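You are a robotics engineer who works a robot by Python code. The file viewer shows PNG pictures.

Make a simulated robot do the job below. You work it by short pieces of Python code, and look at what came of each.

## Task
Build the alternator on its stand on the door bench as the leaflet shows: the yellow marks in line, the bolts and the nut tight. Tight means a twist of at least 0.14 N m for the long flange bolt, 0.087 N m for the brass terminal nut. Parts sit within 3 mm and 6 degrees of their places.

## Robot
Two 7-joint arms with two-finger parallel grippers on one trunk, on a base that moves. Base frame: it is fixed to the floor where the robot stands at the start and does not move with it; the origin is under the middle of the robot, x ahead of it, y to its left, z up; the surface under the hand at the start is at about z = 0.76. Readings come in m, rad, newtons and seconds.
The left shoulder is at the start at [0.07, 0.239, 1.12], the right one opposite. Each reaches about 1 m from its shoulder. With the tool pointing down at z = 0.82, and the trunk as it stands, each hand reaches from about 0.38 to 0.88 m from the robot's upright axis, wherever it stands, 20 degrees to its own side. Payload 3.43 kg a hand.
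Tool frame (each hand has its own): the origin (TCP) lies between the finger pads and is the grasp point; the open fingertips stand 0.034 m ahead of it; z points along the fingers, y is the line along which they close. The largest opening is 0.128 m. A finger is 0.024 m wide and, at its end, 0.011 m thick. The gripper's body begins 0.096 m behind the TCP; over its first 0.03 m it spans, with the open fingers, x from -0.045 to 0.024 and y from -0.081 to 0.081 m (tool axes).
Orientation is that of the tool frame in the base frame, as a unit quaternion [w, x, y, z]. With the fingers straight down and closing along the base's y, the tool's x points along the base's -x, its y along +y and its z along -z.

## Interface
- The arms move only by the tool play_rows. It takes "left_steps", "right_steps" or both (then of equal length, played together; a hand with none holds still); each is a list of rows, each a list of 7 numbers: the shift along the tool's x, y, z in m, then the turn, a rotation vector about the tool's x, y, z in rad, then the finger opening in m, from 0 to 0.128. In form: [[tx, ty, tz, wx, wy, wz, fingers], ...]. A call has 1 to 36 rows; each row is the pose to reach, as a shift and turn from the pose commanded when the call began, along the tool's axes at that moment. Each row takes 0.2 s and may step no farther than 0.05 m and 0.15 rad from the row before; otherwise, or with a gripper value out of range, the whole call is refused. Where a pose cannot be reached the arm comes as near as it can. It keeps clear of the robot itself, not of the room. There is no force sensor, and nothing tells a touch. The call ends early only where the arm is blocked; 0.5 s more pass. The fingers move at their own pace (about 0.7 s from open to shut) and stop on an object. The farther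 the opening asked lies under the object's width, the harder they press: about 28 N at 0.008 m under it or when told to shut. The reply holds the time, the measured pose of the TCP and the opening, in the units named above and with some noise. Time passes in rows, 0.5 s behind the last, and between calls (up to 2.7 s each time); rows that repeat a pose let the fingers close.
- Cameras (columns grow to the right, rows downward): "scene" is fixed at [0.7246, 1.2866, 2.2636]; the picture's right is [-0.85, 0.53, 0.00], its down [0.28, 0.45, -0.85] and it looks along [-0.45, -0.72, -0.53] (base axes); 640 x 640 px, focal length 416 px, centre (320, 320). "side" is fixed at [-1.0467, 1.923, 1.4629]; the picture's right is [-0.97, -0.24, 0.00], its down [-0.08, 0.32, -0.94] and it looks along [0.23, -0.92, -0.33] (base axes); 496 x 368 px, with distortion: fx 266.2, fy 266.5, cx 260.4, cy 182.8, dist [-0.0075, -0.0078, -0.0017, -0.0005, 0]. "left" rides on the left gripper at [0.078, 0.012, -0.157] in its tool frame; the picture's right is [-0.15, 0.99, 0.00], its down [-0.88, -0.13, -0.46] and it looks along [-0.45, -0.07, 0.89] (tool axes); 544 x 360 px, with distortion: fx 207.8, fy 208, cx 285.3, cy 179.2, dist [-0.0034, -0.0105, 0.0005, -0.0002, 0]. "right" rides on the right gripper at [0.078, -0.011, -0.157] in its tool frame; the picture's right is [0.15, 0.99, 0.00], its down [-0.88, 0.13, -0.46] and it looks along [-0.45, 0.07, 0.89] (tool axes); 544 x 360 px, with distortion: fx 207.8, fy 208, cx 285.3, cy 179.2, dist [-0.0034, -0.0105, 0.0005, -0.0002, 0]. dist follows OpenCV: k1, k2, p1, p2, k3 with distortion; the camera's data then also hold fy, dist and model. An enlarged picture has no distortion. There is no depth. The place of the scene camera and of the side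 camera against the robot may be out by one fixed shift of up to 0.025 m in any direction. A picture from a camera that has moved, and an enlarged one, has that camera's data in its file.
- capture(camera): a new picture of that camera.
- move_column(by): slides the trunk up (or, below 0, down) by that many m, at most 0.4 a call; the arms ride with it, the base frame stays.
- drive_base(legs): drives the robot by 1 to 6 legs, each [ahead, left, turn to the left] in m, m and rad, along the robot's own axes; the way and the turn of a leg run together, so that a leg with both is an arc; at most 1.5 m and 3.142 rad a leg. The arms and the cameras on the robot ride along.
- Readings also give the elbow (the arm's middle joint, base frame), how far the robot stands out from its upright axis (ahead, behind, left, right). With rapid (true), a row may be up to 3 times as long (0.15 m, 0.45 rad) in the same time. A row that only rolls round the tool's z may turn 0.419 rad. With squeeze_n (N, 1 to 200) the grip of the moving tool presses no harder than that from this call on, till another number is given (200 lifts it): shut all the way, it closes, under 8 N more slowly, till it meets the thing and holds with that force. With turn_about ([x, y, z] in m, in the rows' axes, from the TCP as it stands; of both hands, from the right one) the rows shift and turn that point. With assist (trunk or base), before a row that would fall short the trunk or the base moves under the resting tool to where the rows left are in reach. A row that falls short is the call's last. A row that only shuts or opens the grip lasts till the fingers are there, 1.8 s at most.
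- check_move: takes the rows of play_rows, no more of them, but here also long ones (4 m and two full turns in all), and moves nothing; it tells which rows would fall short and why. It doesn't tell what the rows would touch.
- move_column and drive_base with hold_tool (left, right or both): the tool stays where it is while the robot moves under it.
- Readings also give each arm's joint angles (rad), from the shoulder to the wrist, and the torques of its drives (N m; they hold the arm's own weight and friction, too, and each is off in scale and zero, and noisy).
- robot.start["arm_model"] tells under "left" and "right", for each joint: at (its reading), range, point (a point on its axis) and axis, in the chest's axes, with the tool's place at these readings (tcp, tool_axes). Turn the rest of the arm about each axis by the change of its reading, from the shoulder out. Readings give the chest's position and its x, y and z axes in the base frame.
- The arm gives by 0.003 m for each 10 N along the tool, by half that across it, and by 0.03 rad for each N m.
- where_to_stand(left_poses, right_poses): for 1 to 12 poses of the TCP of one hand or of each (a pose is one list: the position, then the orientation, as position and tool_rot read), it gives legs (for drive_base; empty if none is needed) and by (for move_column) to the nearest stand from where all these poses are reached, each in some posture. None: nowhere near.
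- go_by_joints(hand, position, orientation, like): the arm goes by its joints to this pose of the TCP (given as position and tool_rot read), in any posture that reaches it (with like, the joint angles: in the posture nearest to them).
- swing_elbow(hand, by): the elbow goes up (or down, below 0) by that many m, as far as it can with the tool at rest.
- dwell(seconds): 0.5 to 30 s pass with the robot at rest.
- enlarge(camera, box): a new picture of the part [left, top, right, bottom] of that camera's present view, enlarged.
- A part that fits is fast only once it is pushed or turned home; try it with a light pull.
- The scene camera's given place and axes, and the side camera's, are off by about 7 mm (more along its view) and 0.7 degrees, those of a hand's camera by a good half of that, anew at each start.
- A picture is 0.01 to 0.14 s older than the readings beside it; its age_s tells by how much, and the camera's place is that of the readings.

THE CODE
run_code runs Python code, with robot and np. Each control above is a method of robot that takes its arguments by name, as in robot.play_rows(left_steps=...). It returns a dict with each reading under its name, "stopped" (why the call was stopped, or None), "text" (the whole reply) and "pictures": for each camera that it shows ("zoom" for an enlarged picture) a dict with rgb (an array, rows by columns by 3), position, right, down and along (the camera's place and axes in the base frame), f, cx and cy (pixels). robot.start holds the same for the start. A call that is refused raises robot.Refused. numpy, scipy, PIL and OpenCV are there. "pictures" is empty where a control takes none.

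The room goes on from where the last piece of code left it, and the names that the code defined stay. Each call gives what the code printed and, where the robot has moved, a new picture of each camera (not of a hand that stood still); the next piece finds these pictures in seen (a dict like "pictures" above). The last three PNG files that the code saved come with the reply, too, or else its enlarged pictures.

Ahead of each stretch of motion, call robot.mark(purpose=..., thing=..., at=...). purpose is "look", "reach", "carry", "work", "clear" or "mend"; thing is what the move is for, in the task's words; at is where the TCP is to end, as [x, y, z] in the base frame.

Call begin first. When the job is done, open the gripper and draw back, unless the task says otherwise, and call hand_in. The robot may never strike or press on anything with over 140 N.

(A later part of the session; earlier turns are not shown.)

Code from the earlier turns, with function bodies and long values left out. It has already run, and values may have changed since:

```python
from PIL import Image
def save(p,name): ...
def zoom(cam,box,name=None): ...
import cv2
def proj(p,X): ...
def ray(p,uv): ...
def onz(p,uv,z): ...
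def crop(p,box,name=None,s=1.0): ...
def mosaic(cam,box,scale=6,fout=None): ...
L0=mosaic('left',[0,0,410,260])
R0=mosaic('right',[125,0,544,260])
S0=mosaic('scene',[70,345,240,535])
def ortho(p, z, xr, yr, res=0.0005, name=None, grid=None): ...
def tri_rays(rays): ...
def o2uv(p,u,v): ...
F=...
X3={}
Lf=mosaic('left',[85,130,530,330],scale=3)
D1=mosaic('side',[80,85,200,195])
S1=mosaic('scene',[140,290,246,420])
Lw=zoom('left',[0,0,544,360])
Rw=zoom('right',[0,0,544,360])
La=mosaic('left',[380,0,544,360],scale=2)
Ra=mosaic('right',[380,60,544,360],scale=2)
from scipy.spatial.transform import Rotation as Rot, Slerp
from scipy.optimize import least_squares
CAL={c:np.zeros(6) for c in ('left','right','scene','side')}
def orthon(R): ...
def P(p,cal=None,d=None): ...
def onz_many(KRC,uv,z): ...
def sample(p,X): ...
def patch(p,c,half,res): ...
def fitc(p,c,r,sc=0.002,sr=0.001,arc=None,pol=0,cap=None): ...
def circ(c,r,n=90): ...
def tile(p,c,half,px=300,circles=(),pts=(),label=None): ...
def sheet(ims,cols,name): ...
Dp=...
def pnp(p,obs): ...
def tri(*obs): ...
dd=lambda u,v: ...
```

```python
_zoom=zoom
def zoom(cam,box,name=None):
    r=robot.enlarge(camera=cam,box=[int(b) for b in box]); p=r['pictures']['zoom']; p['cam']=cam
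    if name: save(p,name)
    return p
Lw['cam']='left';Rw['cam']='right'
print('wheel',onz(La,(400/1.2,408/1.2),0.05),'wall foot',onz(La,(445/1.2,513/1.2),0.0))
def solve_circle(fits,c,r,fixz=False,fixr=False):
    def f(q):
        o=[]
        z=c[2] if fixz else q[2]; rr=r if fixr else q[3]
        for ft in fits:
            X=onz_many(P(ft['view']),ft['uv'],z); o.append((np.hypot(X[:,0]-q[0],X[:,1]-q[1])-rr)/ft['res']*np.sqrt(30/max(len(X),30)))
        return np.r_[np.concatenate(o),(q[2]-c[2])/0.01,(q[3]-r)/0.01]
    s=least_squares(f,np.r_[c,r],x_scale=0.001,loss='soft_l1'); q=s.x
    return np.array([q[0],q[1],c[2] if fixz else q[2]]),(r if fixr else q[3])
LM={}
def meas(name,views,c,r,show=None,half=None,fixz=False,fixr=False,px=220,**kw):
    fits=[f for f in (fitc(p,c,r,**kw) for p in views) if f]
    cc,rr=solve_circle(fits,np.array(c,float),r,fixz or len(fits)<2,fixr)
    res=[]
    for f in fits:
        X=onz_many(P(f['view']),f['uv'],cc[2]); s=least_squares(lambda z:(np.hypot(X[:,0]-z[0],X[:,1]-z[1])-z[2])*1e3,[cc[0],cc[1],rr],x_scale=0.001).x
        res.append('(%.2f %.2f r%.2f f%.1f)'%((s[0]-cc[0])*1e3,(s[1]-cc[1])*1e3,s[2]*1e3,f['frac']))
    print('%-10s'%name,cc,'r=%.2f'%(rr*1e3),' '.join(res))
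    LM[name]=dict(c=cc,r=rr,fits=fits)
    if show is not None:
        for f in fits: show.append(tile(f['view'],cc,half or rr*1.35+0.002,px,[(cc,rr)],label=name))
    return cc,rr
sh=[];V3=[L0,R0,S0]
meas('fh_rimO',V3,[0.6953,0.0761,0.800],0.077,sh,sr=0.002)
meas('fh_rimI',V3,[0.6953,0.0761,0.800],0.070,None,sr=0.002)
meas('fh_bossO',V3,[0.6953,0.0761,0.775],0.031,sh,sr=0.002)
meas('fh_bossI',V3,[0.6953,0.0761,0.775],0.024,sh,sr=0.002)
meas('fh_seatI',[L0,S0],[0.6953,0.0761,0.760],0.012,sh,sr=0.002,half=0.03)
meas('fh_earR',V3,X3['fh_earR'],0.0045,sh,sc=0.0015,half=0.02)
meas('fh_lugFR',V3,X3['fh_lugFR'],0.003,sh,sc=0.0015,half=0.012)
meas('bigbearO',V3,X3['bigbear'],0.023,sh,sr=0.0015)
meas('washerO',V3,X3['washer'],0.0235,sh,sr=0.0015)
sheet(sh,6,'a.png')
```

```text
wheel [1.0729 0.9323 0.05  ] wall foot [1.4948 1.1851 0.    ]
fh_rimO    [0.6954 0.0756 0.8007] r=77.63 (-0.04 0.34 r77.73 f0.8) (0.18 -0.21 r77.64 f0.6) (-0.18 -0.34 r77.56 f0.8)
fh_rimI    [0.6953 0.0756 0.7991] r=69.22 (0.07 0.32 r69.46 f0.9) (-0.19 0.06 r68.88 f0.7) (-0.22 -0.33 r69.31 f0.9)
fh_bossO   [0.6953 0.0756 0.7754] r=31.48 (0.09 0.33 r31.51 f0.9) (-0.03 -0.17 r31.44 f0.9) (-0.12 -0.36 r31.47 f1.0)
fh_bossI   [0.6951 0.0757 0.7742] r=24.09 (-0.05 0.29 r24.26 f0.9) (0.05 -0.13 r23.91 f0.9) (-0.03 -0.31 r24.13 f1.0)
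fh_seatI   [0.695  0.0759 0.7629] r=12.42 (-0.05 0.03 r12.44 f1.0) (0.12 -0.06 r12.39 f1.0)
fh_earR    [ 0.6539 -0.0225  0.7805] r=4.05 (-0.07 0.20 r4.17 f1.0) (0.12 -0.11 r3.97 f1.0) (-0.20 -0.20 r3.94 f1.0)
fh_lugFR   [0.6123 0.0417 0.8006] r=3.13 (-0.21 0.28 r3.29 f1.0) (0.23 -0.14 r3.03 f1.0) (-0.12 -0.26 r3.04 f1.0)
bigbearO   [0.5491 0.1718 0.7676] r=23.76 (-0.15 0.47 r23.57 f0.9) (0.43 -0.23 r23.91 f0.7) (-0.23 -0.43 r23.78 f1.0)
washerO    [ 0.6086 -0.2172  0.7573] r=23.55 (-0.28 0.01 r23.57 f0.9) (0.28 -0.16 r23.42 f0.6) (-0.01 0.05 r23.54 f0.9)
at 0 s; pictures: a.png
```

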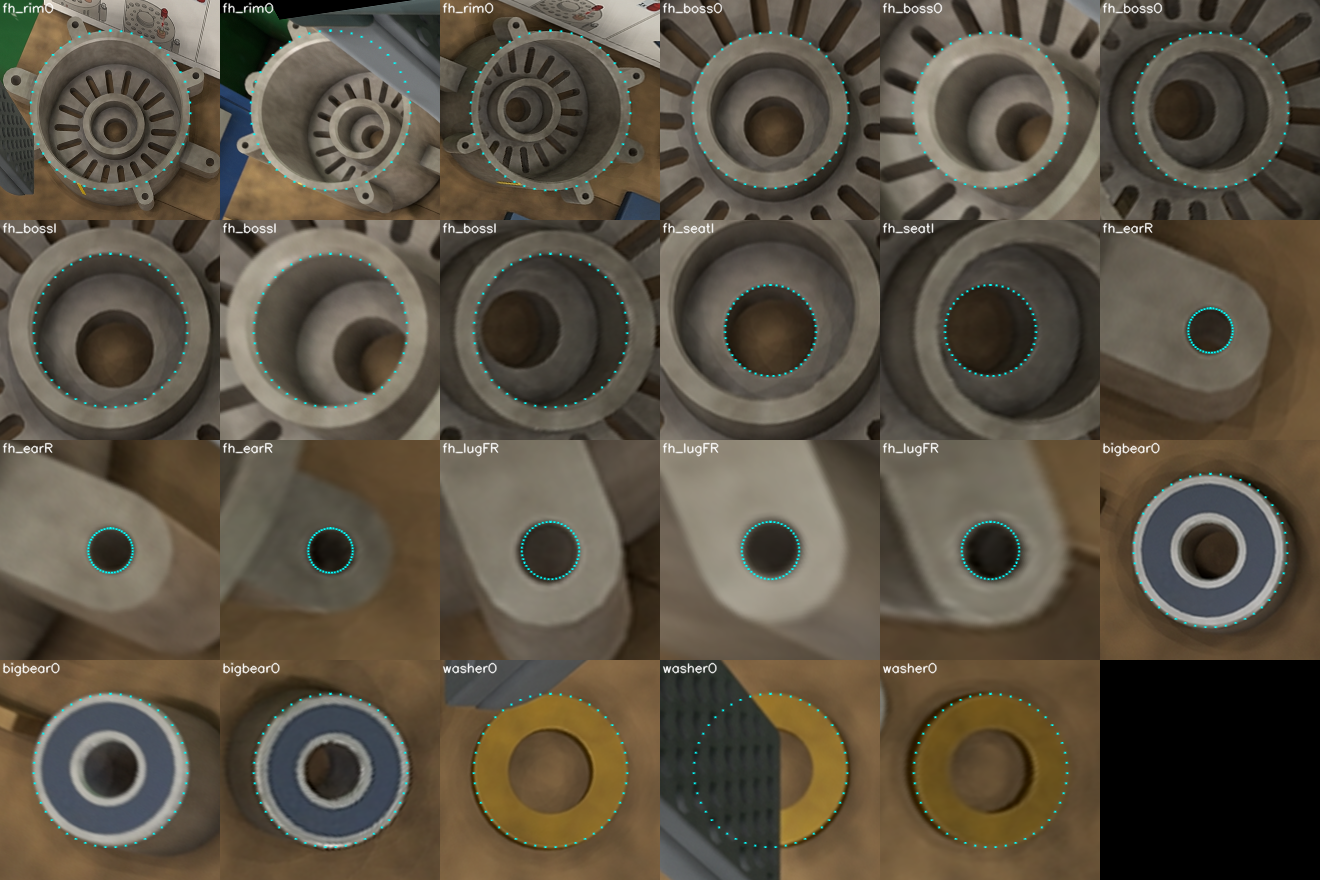

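```python
sh=[];V2=[L0,R0]
meas('bigbearS',V3,[0.5491,0.1720,0.7676],0.0205,None,sr=0.001,sc=0.001)
meas('bigbearI',V3,[0.5491,0.1720,0.7676],0.009,sh,sr=0.001,sc=0.001,half=0.028)
meas('washerI',V3,X3['washer'],0.013,None,sr=0.001,sc=0.001)
sb=tri((L0,o2uv(L0,851,449)),(S0,o2uv(S0,942,484)) )[0]
# scene ortho was made before calibration
def o2uv0(p,u,v):
    K,R,C=P(p,cal=np.zeros(6),d=np.zeros(6)); x=K@R@(np.array([0.90-v*0.0006,0.35-u*0.0006,0.76])-C); return x[:2]/x[2]
sb=tri((L0,o2uv0(L0,851,449)),(S0,o2uv0(S0,942,484)))[0]; print(sb)
meas('smallbearO',[L0,S0],sb,0.0175,sh,sr=0.0015,sc=0.001)
meas('smallbearI',[L0,S0],sb,0.0078,None,sr=0.001,sc=0.001)
meas('orangeO',V3,X3['orange'],0.011,sh,sc=0.001)
meas('orangeI',V3,X3['orange'],0.0035,None,sc=0.001)
for k in ('sp1','sp2','sp3'):
    meas(k+'I',V3,X3[k],0.003,None,sc=0.001,sr=0.0007)
    meas(k+'O',V3,LM[k+'I']['c'],0.0062,sh if k=='sp2' else None,sc=0.0005,sr=0.0007)
meas('cap',V3,X3['cap'],0.0065,sh,sc=0.001,half=0.018)
meas('nutI',V3,X3['nut'],0.003,sh,sc=0.001,half=0.012)
meas('postL',V3,X3['postL'],0.0125,sh,sc=0.0015,half=0.03)
meas('postR',V2,X3['postR'],0.0125,sh,sc=0.0015,half=0.03)
meas('pinL',V3,X3['pinL'],0.0028,sh,sc=0.001,half=0.009)
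meas('pinR',V2,X3['pinR'],0.0028,sh,sc=0.001,half=0.009)
sheet(sh,7,'a.png')
sh=[]
meas('plateO',V2,X3['plate_c'],0.0725,sh,sr=0.002,px=400)
meas('plateI',V2,X3['plate_c'],0.024,None,sr=0.002)
meas('rh_top',V2,X3['rh_top'],0.0775,sh,sr=0.002,px=400)
meas('rh_boss',V2,X3['rh_boss'],0.021,sh,sr=0.002,px=400,half=0.04)
st=tri((L0,o2uv0(L0,1575,657)),(R0,o2uv0(R0,1518,643)))[0]; print(st)
for z in (0.79,0.80):
    sh+= [tile(p,[0.504,-0.548,z],0.09,400,[([0.504,-0.548,z],0.075),([0.504,-0.548,z],0.051)],label=str(z)) for p in V3]
sheet(sh,4,'b.png')
```

```text
bigbearS   [0.5492 0.1718 0.7683] r=20.60 (-0.26 0.45 r20.67 f1.0) (0.28 -0.24 r20.53 f1.0) (-0.07 -0.54 r20.61 f1.0)
bigbearI   [0.5491 0.1718 0.7678] r=8.69 (-0.20 0.33 r8.89 f1.0) (0.42 -0.23 r8.43 f0.8) (-0.06 -0.29 r8.73 f1.0)
washerI    [ 0.6085 -0.2172  0.7575] r=13.08 (-0.26 0.06 r13.10 f1.0) (0.37 -0.04 r13.09 f0.6) (-0.14 0.03 r12.98 f1.0)
[ 0.6292 -0.1592  0.765 ]
smallbearO [ 0.629  -0.1592  0.7651] r=17.62 (-0.03 0.03 r17.58 f1.0) (0.10 -0.09 r17.74 f1.0)
smallbearI [ 0.6289 -0.1592  0.7652] r=7.61 (-0.04 0.03 r7.64 f1.0) (0.14 -0.10 r7.49 f1.0)
orangeO    [0.5221 0.0662 0.7623] r=11.07 (-0.38 0.13 r10.96 f1.0) (0.54 -0.12 r11.17 f0.9) (-0.17 -0.10 r11.15 f1.0)
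orangeI    [0.5223 0.066  0.7616] r=3.44 (-0.33 0.18 r3.84 f0.9) (0.39 0.02 r3.18 f1.0) (-0.23 0.06 r3.20 f1.0)
sp1I       [0.4759 0.0589 0.7633] r=3.08 (-0.39 0.17 r3.16 f1.0) (0.74 -0.19 r2.98 f1.0) (-0.17 -0.14 r2.93 f1.0)
sp1O       [0.4759 0.0588 0.7632] r=6.75 (-0.50 0.16 r6.67 f1.0) (0.65 -0.15 r6.76 f1.0) (-0.21 -0.10 r6.74 f1.0)
sp2I       [ 0.5736 -0.2734  0.7638] r=3.10 (-0.57 0.13 r3.18 f1.0) (0.56 -0.11 r3.03 f1.0) (-0.12 -0.03 r2.96 f1.0)
sp2O       [ 0.5737 -0.2735  0.7638] r=6.68 (-0.56 0.17 r6.65 f1.0) (0.47 -0.11 r6.66 f1.0) (-0.22 -0.05 r6.76 f1.0)
sp3I       [ 0.6813 -0.3183  0.7638] r=3.12 (-0.15 0.10 r3.17 f1.0) (0.11 -0.03 r3.07 f0.8) (0.27 -0.32 r2.95 f1.0)
sp3O       [ 0.6813 -0.3183  0.7638] r=6.76 (-0.15 0.10 r6.72 f1.0) (0.08 -0.02 r6.75 f0.8) (0.24 -0.32 r6.86 f1.0)
cap        [ 0.6468 -0.2757  0.7667] r=8.00 (-0.21 0.06 r8.01 f1.0) (0.12 -0.02 r7.99 f0.9) (0.19 -0.13 r8.02 f1.0)
nutI       [ 0.6517 -0.4023  0.762 ] r=2.87 (-0.21 0.14 r2.93 f1.0) (0.09 -0.02 r2.86 f1.0) (0.26 -0.50 r2.64 f1.0)
postL      [ 0.5484 -0.0386  0.814 ] r=11.93 (-0.48 0.14 r11.80 f0.8) (0.47 -0.06 r11.97 f0.8) (-0.44 -0.18 r12.10 f0.7)
postR      [ 0.4662 -0.2345  0.8143] r=11.70 (-0.92 0.05 r12.02 f0.8) (0.47 -0.11 r11.51 f0.8)
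pinL       [ 0.5476 -0.0386  0.8393] r=3.60 (0.90 -0.15 r2.77 f0.9) (0.26 -0.19 r4.00 f0.4) (0.52 0.10 r4.82 f1.0)
pinR       [ 0.4656 -0.2346  0.8389] r=3.60 (-0.22 -0.04 r3.72 f0.8) (0.89 -0.38 r3.34 f0.6)
plateO     [ 0.3841 -0.3205  0.774 ] r=73.01 (-1.21 0.13 r73.37 f0.8) (0.84 0.05 r72.87 f0.8)
plateI     [ 0.3843 -0.3203  0.7758] r=24.02 (-1.30 0.17 r24.15 f0.9) (0.66 -0.07 r23.89 f1.0)
rh_top     [ 0.3295 -0.4797  0.8176] r=78.93 (-0.77 0.11 r78.60 f0.9) (1.96 -0.03 r78.18 f0.5)
rh_boss    [ 0.3315 -0.4792  0.8283] r=22.38 (-2.59 0.10 r20.61 f0.9) (0.38 -0.02 r22.43 f0.6)
[ 0.5021 -0.5447  0.8027]
at 0 s; pictures: a.png, b.png
```

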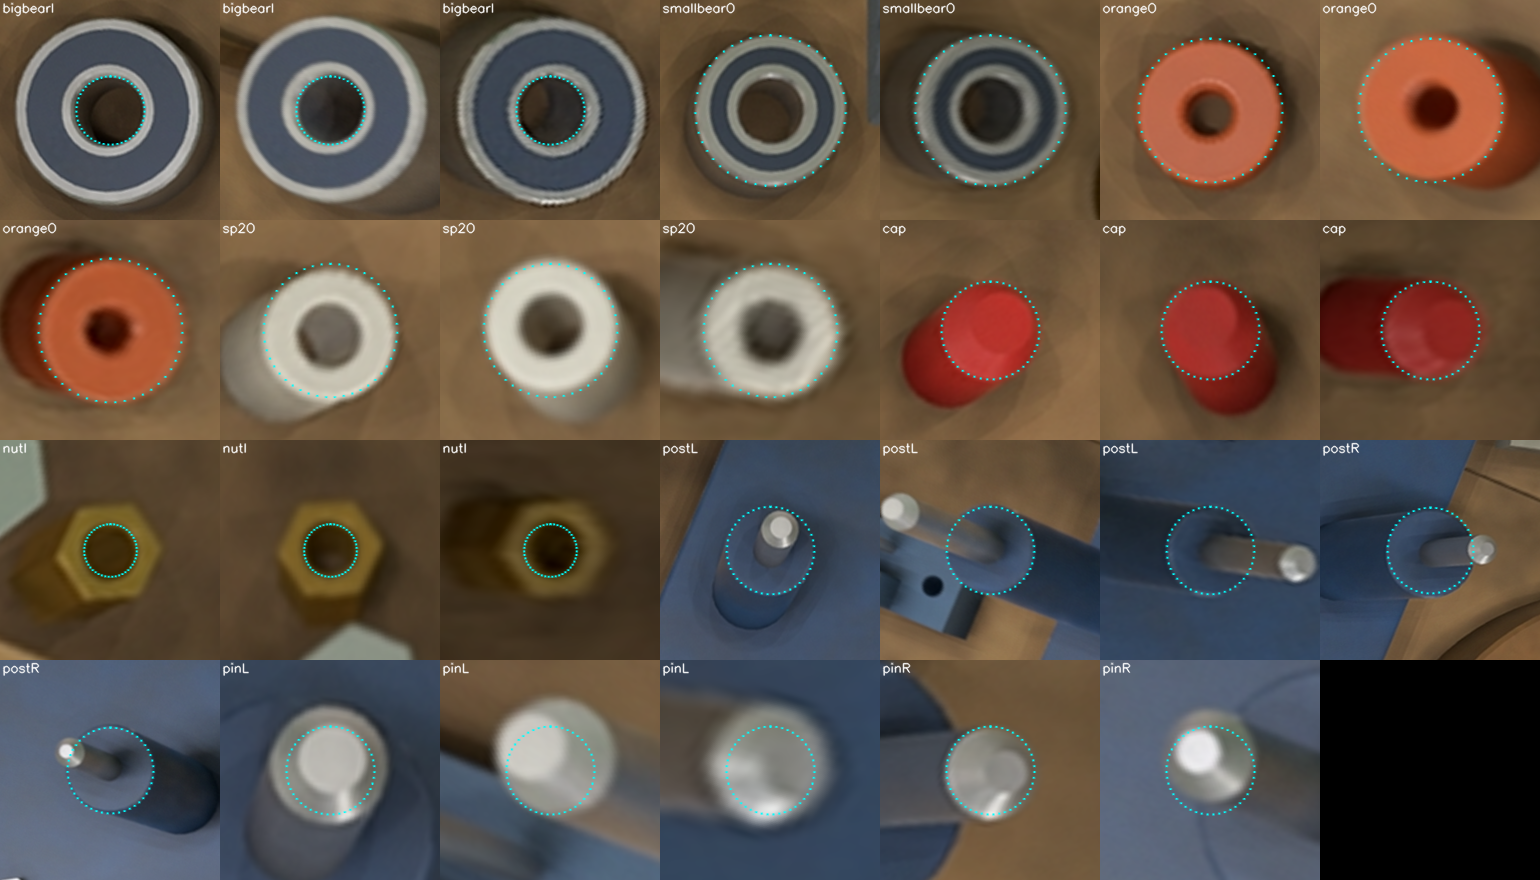

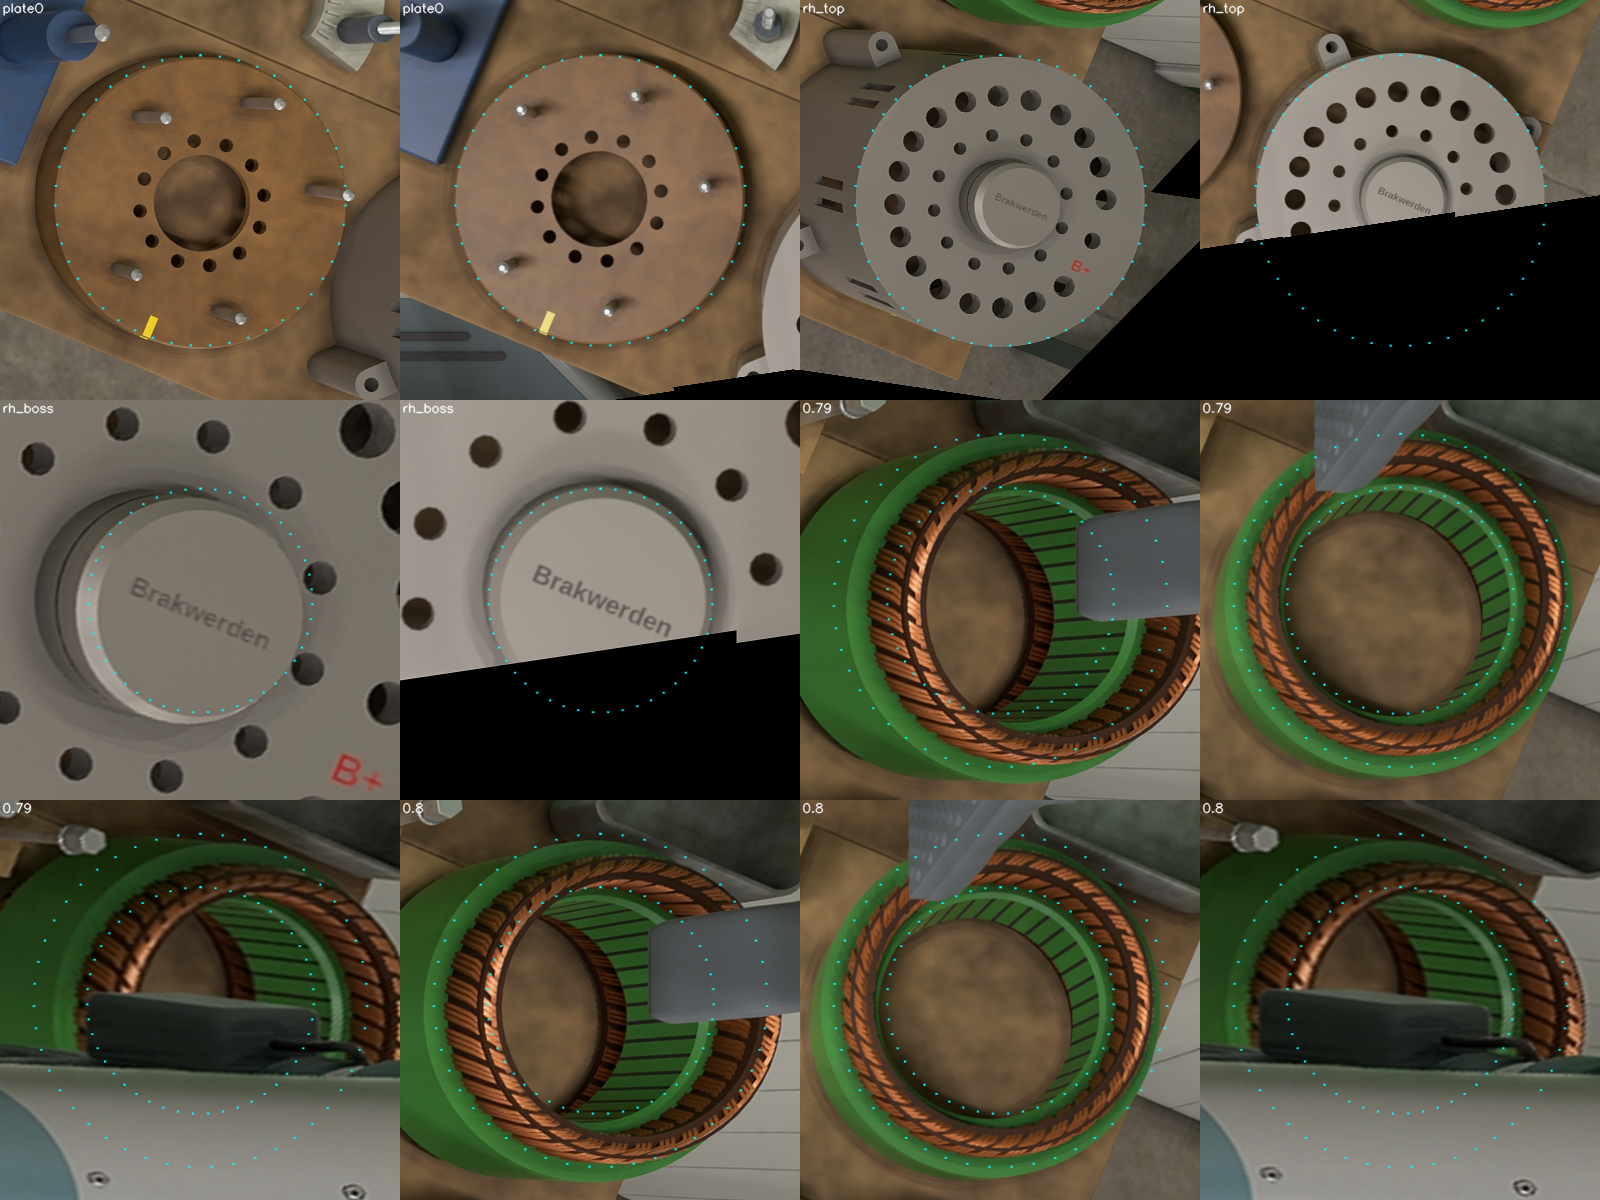

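```python
def elev(p,c,half,z0,z1,res=0.0003,name=None,grid=0.01,az=None):
    """picture on the upright plane through c that faces the camera"""
    K,R,C=P(p); d=np.array([c[0]-C[0],c[1]-C[1],0.]); d/=np.linalg.norm(d)
    if az is not None: d=np.array([np.cos(az),np.sin(az),0])
    e=np.array([d[1],-d[0],0])
    s=np.arange(-half,half,res); z=np.arange(z1,z0,-res); Sg,Zg=np.meshgrid(s,z)
    X=np.stack([c[0]+Sg*e[0],c[1]+Sg*e[1],Zg],-1); im=np.clip(sample(p,X),0,255).astype(np.uint8)
    if grid:
        for g in np.arange(np.ceil(z0/grid)*grid,z1,grid):
            v=int(round((z1-g)/res)); cv2.line(im,(0,v),(10,v),(0,255,255),1); cv2.putText(im,'%.3f'%g,(12,v+4),0,0.36,(0,255,255),1); cv2.line(im,(int(half/res)-3,v),(int(half/res)+3,v),(0,255,255),1)
        for g in np.arange(-np.floor(half/grid)*grid,half,grid):
            u=int(round((g+half)/res)); cv2.line(im,(u,0),(u,14 if abs(g)<1e-6 else 7),(0,255,255),1)
    if name: Image.fromarray(im).save(name)
    return im
rc=[0.748,-0.3403]
ims=[elev(D1,rc,0.07,0.74,0.95),elev(S0,rc,0.07,0.74,0.95),elev(R0,rc,0.07,0.68,0.89)]
sheet(ims,3,'a.png')
ims=[tile(S0,[0.748,-0.3403,z],0.07,400,[([0.748,-0.3403,z],0.049)],label=str(z)) for z in (0.860,0.865,0.870,0.875)]
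ims+=[tile(L0,[0.748,-0.3403,z],0.07,400,[([0.748,-0.3403,z],0.049)],label=str(z)) for z in (0.860,0.865,0.870,0.875)]
sheet(ims,4,'b.png')
meas('st_coreO',V3,[0.5025,-0.5445,0.7965],0.0775,sr=0.002,sc=0.002)
meas('st_coreI',V3,[0.5025,-0.5445,0.7965],0.051,sr=0.002,sc=0.002)
```

```text
st_coreO   [ 0.5008 -0.5437  0.7992] r=76.19 (0.34 0.10 r74.88 f0.2) (0.16 -0.06 r76.52 f0.8) (0.66 0.75 r75.10 f0.2)
st_coreI   [ 0.5004 -0.5432  0.7991] r=50.02 (-0.26 0.64 r51.41 f0.4) (0.15 0.04 r49.70 f0.9) (4.07 -0.66 r49.49 f0.3)
at 0 s; pictures: a.png, b.png
```

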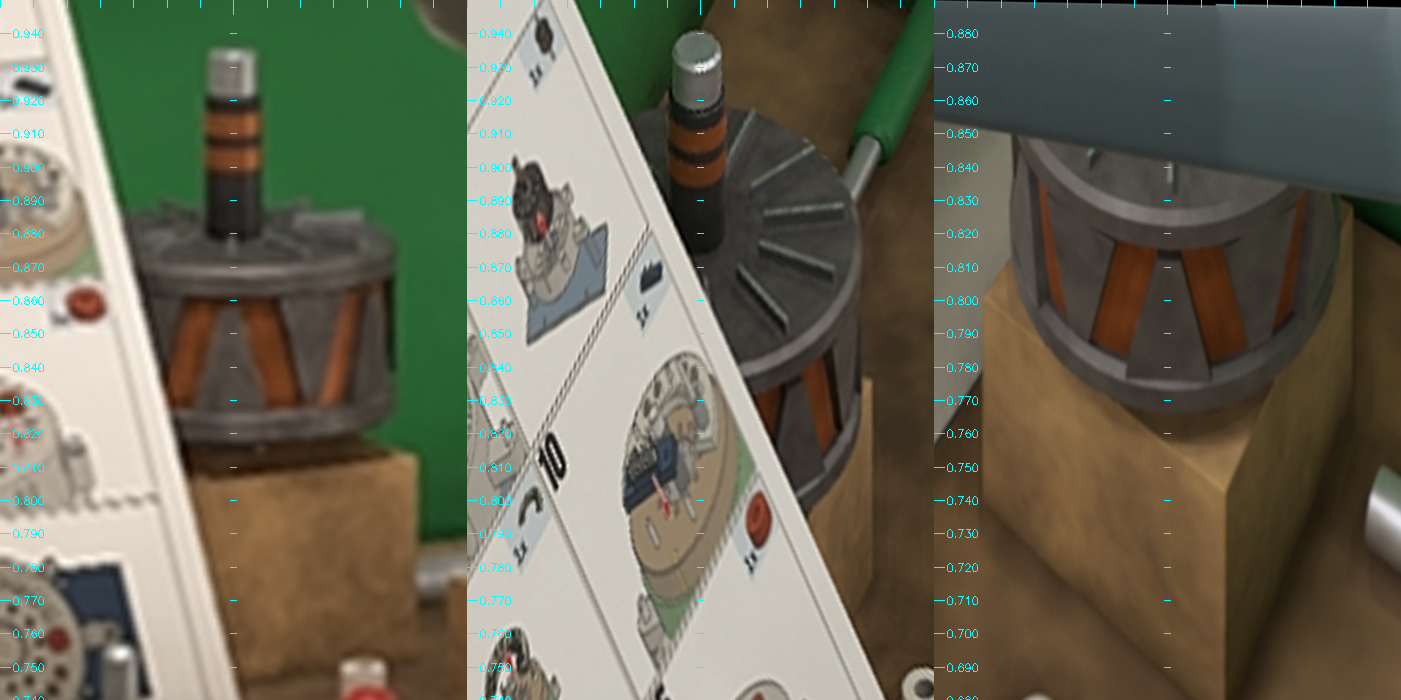

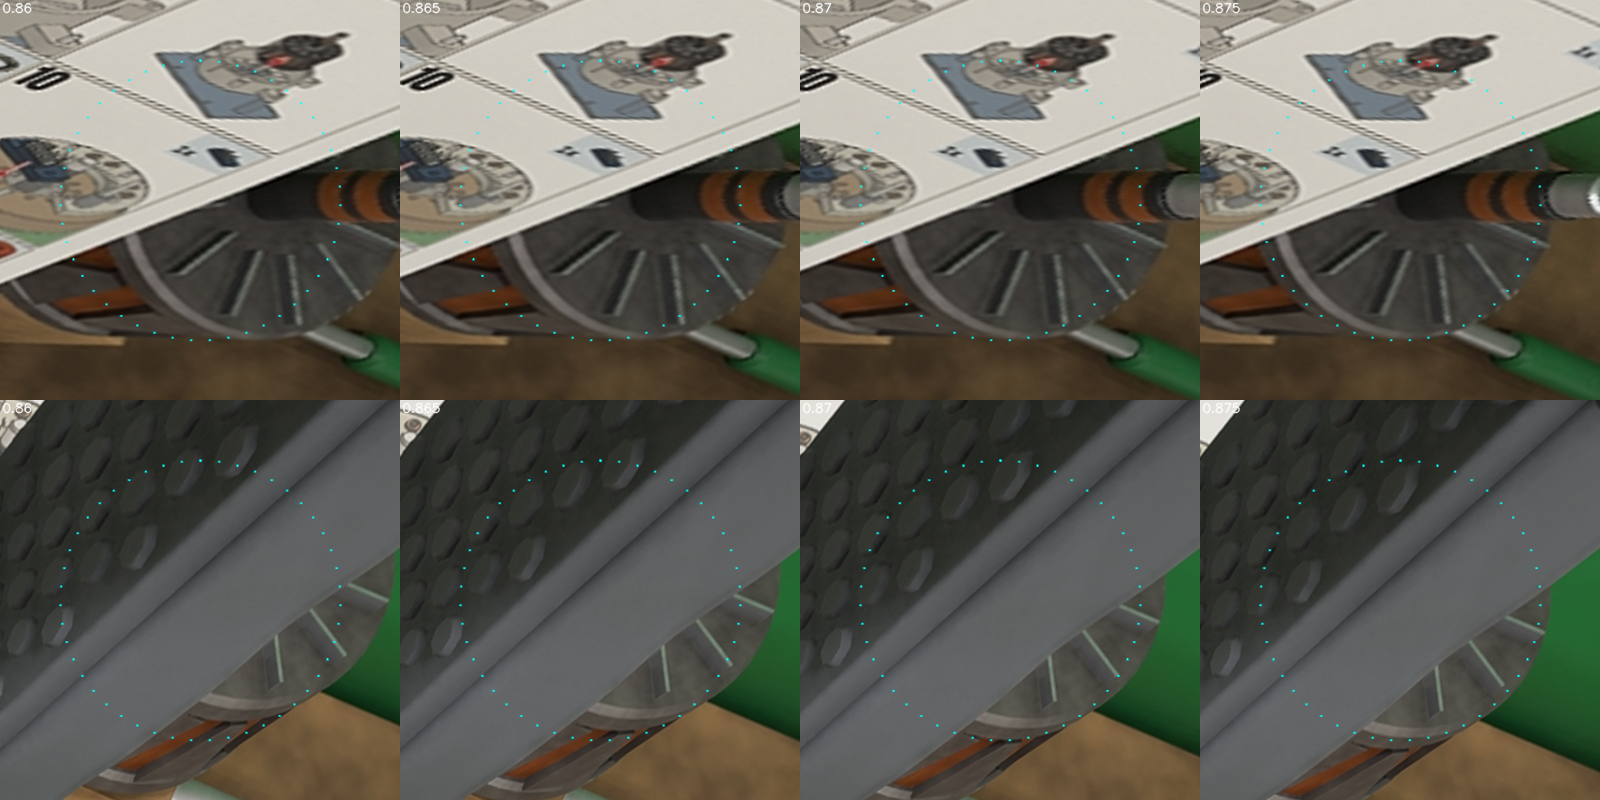

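```python
from scipy.interpolate import PchipInterpolator
RD=np.diag([-1.,1,-1])
def Rz(deg): return Rot.from_euler('z',deg,degrees=True).as_matrix()
def down(yaw): return Rz(yaw)@RD
def q2R(q): return Rot.from_quat([q[1],q[2],q[3],q[0]]).as_matrix()
def R2q(R): x,y,z,w=Rot.from_matrix(R).as_quat(); return [w,x,y,z]
def yawof(R): return np.degrees(np.arctan2(-R[0,1],R[1,1]))
LAST=dict(robot.start)
CMD={h:dict(p=np.array(LAST[h+'_position'],float),R=down(0),g=0.128) for h in ('left','right')}
LOG=[]
def pose(h): return np.array(LAST[h+'_position'],float),q2R(LAST[h+'_tool_rot'])
def plan(h,wps,v=0.035,w=0.12,n=None,ease=True):
    """wps: list of (p,R,g); None keeps the last value. smooth path through them -> list of (p,R,g)"""
    c=CMD[h]; ps=[c['p']];Rs=[c['R']];gs=[c['g']]
    for p,R,g in wps:
        ps.append(ps[-1] if p is None else np.array(p,float)); Rs.append(Rs[-1] if R is None else R); gs.append(gs[-1] if g is None else g)
    ps=np.array(ps)
    d=[max(np.linalg.norm(ps[i+1]-ps[i])/v,np.linalg.norm(Rot.from_matrix(Rs[i].T@Rs[i+1]).as_rotvec())/w,abs(gs[i+1]-gs[i])/0.035,0.3) for i in range(len(ps)-1)]
    s=np.r_[0,np.cumsum(d)]
    fp=PchipInterpolator(s,ps); fg=PchipInterpolator(s,gs); fi=PchipInterpolator(s,np.arange(len(s))); sl=Slerp(np.arange(len(s)),Rot.from_matrix(np.array(Rs)))
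    N=n or int(np.ceil(s[-1]*(1.2 if ease else 1)-1e-6))
    while True:
        t=np.arange(1,N+1)/N
        if ease and N>2:
            tt=(np.arange(N)+0.5)/N; sp=np.clip(np.minimum(tt/0.15,(1-tt)/0.25),0.12,1); t=np.cumsum(sp)/sp.sum()
        t=np.clip(t*s[-1],0,s[-1]); out=[(fp(x),sl(np.clip(fi(x),0,len(s)-1)).as_matrix(),float(fg(x))) for x in t]
        pv=[(c['p'],c['R'],0)]+out
        ok=all(np.linalg.norm(b[0]-a[0])<0.049 and np.linalg.norm(Rot.from_matrix(a[1].T@b[1]).as_rotvec())<0.147 for a,b in zip(pv,pv[1:]))
        if ok: return out
        N+=1
def torows(h,path):
    c=CMD[h]; rows=[];prev=np.zeros(3)
    for p,R,g in path:
        rv=Rot.from_matrix(c['R'].T@R).as_rotvec(); a=np.linalg.norm(rv)
        if a>1e-6:
            alt=rv*(a-2*np.pi)/a
            if np.linalg.norm(alt-prev)<np.linalg.norm(rv-prev): rv=alt
        prev=rv
        rows.append([float(x) for x in np.r_[c['R'].T@(p-c['p']),rv,np.clip(g,0,0.128)]])
    return rows
def status(h):
    p,R=pose(h); e=p-CMD[h]['p']; er=Rot.from_matrix(R@CMD[h]['R'].T).as_rotvec()
    print(h,'p',p,'yaw %.1f'%yawof(R),'err mm',np.round(e*1e3,1),'mrad',np.round(er*1e3,1),'g %.4f'%LAST[h+'_gripper_width'],'\n   q',np.round(LAST[h+'_joint angles'],2),'tau',LAST[h+'_joint torques'],'elbow',LAST[h+'_elbow'])
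def absorb(r):
    for k,v in r.items():
        if k not in ('pictures','text'): LAST[k]=v
    LOG.append({k:v for k,v in r.items() if k!='pictures'}); LOG[-1]['cmd']={h:dict(CMD[h]) for h in CMD}
    if r.get('stopped'): print('STOPPED',r['stopped'],r['text'])
def play(paths,quiet=False,**kw):
    n=max(len(p) for p in paths.values())
    paths={h:p+[p[-1]]*(n-len(p)) for h,p in paths.items()}
    nch=-(-n//36); sz=-(-n//nch)
    for i in range(0,n,sz):
        r=robot.play_rows(**{h+'_steps':torows(h,p[i:i+sz]) for h,p in paths.items()},**kw)
        for h,p in paths.items():
            e=p[i:i+sz][-1]; CMD[h]=dict(p=np.array(e[0]),R=e[1],g=e[2])
        absorb(r)
        if r.get('stopped'): break
    if not quiet:
        for h in paths: status(h)
    return r
def move(h,*wps,v=0.035,w=0.12,n=None,ease=True,hold=0,quiet=False,**kw):
    pa=plan(h,wps,v,w,n,ease); return play({h:pa+[pa[-1]]*hold},quiet=quiet,**kw)
def check(h,*wps):
    c=CMD[h]; r=robot.check_move(**{h+'_steps':torows(h,[(np.array(p,float),R,0.05) for p,R in wps])}); print(r['text'])
def mark(purpose,thing,at): robot.mark(purpose=purpose,thing=thing,at=[float(x) for x in at])
TIP=0.034
meas('fh_earL',[L0,S0],[0.7365,0.1738,0.7805],0.005,sc=0.002)
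a=LM['fh_earL']['c']-LM['fh_earR']['c']; print('ears',np.linalg.norm(a),np.degrees(np.arctan2(-a[0],a[1])))
a=LM['postL']['c']-LM['postR']['c']; print('posts',np.linalg.norm(a),np.degrees(np.arctan2(-a[0],a[1])))
sheet([tile(p,[0.6953,0.0756,z],0.075,400,[([0.6953,0.0756,z],0.0692),([0.6953,0.0756,z],0.0315)],label=str(z)) for z in (0.760,0.763) for p in V3],3,'a.png')
check('left',([0.6953,0.0756,0.87],down(-22.7)),([0.6953,0.0756,0.80],down(-22.7)),([0.6953,0.0756,0.90],down(-22.7)),([0.507,-0.1365,0.90],down(-22.7)),([0.507,-0.1365,0.84],down(-22.7)))
check('right',([0.748,-0.34,1.05],down(-22.7)),([0.748,-0.34,0.92],down(-22.7)),([0.70,-0.50,0.80],down(-22.7)),([0.33,-0.48,0.85],down(-22.7)),([0.507,-0.1365,1.05],down(-22.7)))
```

```text
fh_earL    [0.7364 0.174  0.7813] r=5.13 (-0.06 0.04 r5.15 f1.0) (0.15 -0.08 r5.08 f1.0)
ears 0.2130161298297583 -22.76012387198324
posts 0.21246148263157824 -22.752733082153647
every row is in reach
every row is in reach
at 0 s; pictures: scene, side, a.png
```

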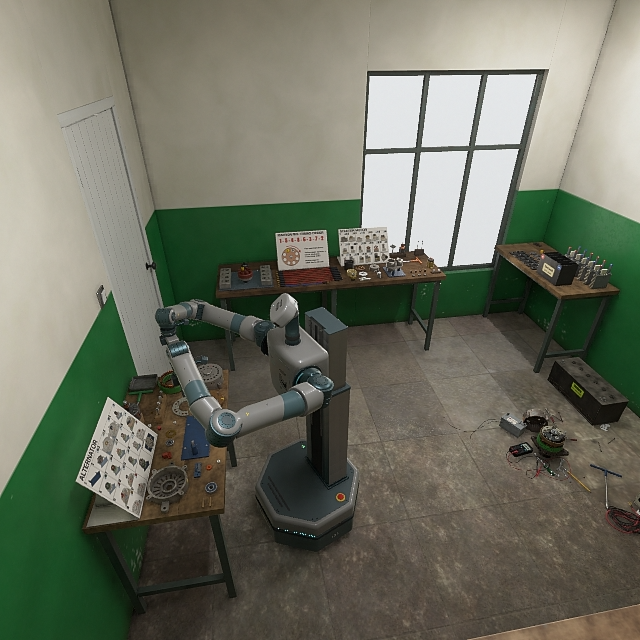

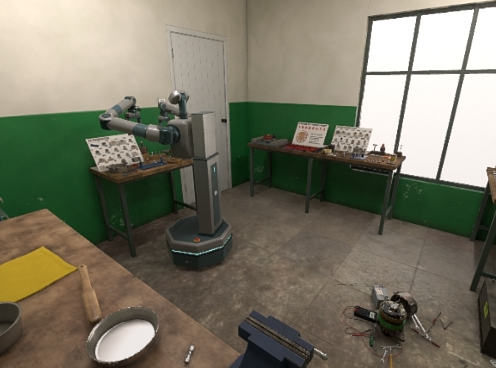

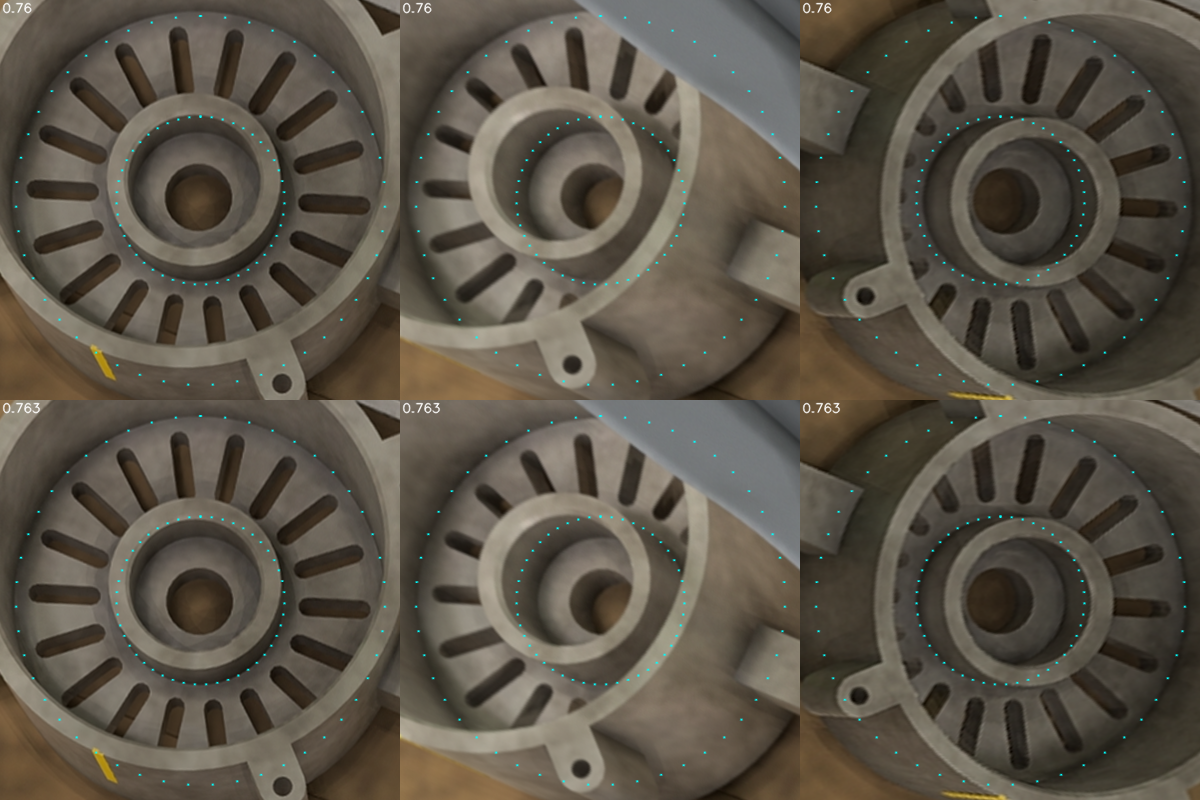

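```python
YB=-22.76
mark('reach','front housing',[0.6953,0.0756,0.799])
r=move('left',([0.67,0.065,0.94],down(YB*0.9),0.09),([0.6953,0.0756,0.865],down(YB),0.085))
print(r['text'])
def snap(cam,box,scale=6):
    q=mosaic(cam,box,scale,fout=1241. *scale/6 if cam in('left','right') else None)
    if cam in ('left','right'): q['tool']=pose(cam); q['g']=LAST[cam+'_gripper_width']; q['cmd']=dict(CMD[cam])
    return q
L1=snap('left',[60,0,500,270]); crop(L1,[0,0,4000,4000],'a.png',0.5)
p,R=pose('left'); print(R.T@(L1['position']-p), np.array([L1['right'],L1['down'],L1['along']])@R)
p,R=np.array(robot.start['left_position']),q2R(robot.start['left_tool_rot']); print(R.T@(L0['position']-p), np.array([L0['right'],L0['down'],L0['along']])@R)
```

```text
left p [0.694  0.0773 0.8675] yaw -22.7 err mm [-1.3  1.7  2.5] mrad [2.4 1.6 0.5] g 0.0851 
   q [ 1.54  0.33 -1.56  1.35 -1.6   1.57 -2.52] tau [31.32, -0.79, 9.39, -0.38, 0.14, 0.14, 0.06] elbow [0.4848, 0.3451, 1.1057]
t: 3.4
left_position: [0.694, 0.0773, 0.8675]
left_tool_rot: [-0.001, 0.197, 0.98, 0.001]
left_gripper_width: 0.0851
left_joint angles: [1.538, 0.328, -1.555, 1.347, -1.604, 1.571, -2.519]
left_joint torques: [31.32, -0.79, 9.39, -0.38, 0.14, 0.14, 0.06]
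left_elbow: [0.4848, 0.3451, 1.1057]
right_position: [0.4817, -0.3867, 1.0449]
right_tool_rot: [-0.001, 0.0, 1.0, 0.001]
right_gripper_width: 0.1278
right_joint angles: [1.555, 1.129, -1.061, 2.042, -1.339, 2.009, -2.178]
right_joint torques: [15.69, 1.61, 6.33, -2.32, -0.11, 0.01, 0.12]
right_elbow: [0.2798, -0.615, 1.1325]
left joints allow a turn about the tool's z of: [0.349, -5.585]
trunk travel left (down, up): [-0.6, 0.34]
robot x, y, heading: [0.0002, 0.0007, 0.005]
stands out: [0.748, 0.299, 0.417, 0.698]
chest position: [0.0047, -0.0004, 1.12]
chest axes: [[1.0, 0.0, -0.0042], [0.0, 1.0, 0.0012], [0.0042, -0.0012, 1.0]]
[ 0.0773  0.0105 -0.1561] [[-0.1464  0.9893 -0.0008]
 [-0.8823 -0.1309 -0.4523]
 [-0.4476 -0.0654  0.8918]]
[ 0.0769  0.0116 -0.1577] [[-0.1484  0.9889  0.0015]
 [-0.8812 -0.1316 -0.4541]
 [-0.4489 -0.0687  0.891 ]]
at 3 s; pictures: scene, left, side, a.png
```

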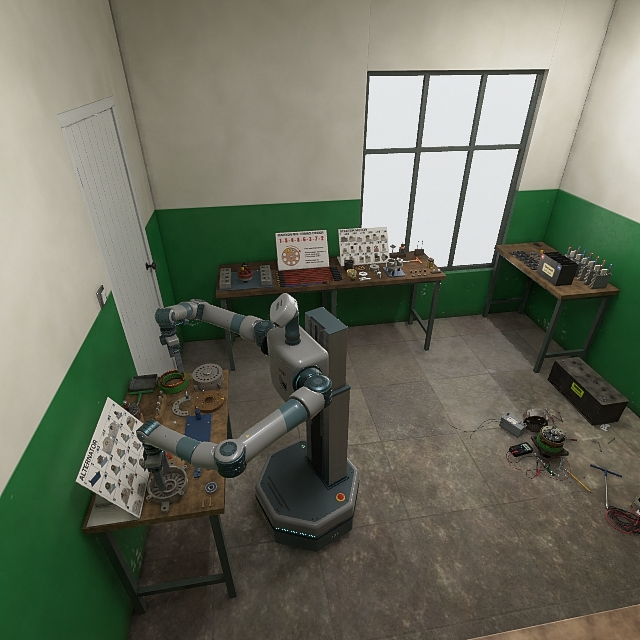

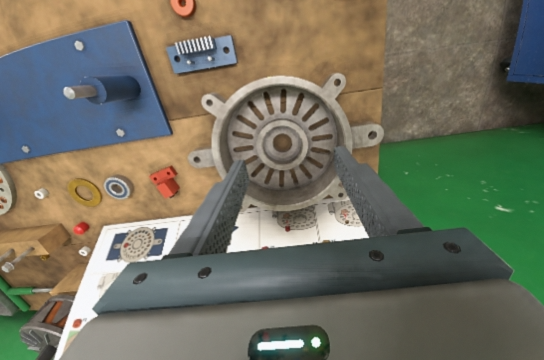

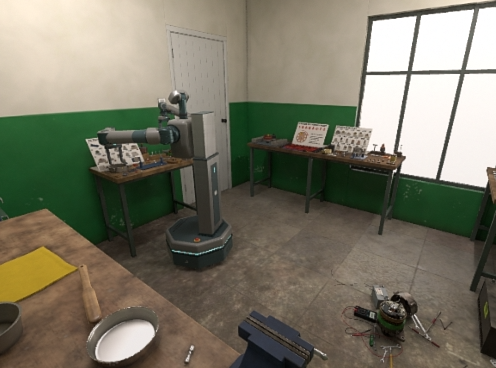

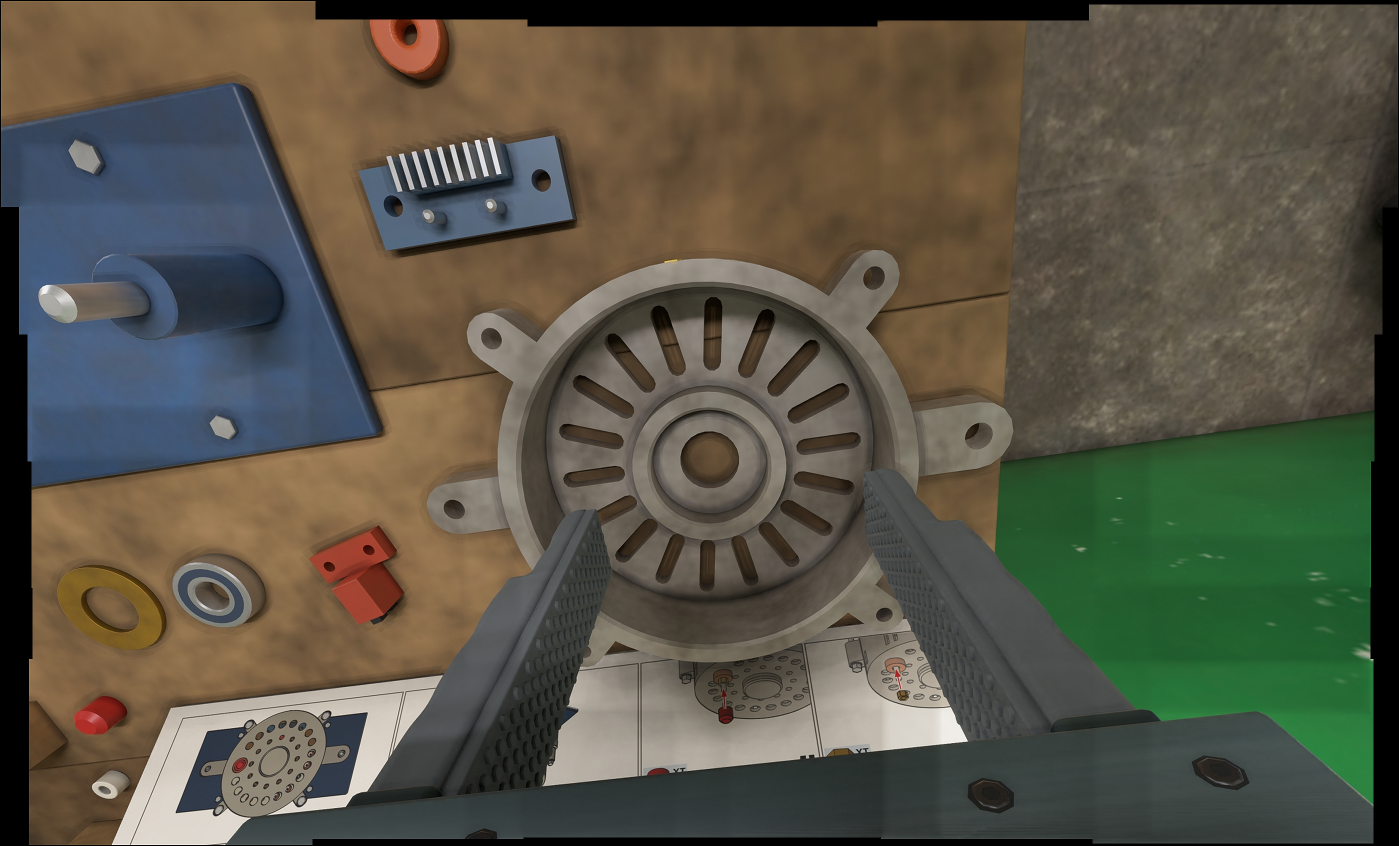

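```python
R1=snap('right',[125,0,544,260]); S2=snap('scene',[110,345,240,535])
print(R0['position'],R1['position']); print(Rot.from_matrix(P(R1,np.zeros(6))[1].T@P(R0,np.zeros(6))[1]).as_rotvec()*1e3)
print(R0['cx'],R0['cy'],R1['cx'],R1['cy'])
g=lambda im:cv2.cvtColor(im,cv2.COLOR_RGB2GRAY).astype(np.float32)
for (x,y) in ((500,600),(1100,400),(1500,700),(2200,1100)):
    print(cv2.phaseCorrelate(g(R0['rgb'][y:y+256,x:x+256]),g(R1['rgb'][y:y+256,x:x+256]),cv2.createHanningWindow((256,256),cv2.CV_32F)))
print(r['left_position'],r['left_tool_rot'],r['pictures']['left']['position'],seen['left']['position'],L1['position'])
```

```text
[ 0.4037 -0.398   1.2009] [ 0.4039 -0.3981  1.2013]
[ 1.0422  1.0896 -0.0163]
993.2714557071316 1179.8940172697369 993.2714557071316 1179.8940172697369
((-0.6545160063919013, 0.5351442891109741), 0.9901132449740544)
((-1.474105381054386, 0.406637726072816), 1.0562871349975467)
((-1.6650929021191132, 0.2706135478200338), 1.0956971682608128)
((-2.947699322139158, -0.4204563865118871), 0.9543505692854524)
Traceback (most recent call last):
  File "code16", line 8, in <module>
    print(r['left_position'],r['left_tool_rot'],r['pictures']['left']['position'],seen['left']['position'],L1['position'])
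                                                ~~~~~~~~~~~~~^^^^^^^^
KeyError: 'left'
at 3 s; pictures: 204_zoom.png, 205_zoom.png, 206_zoom.png
```

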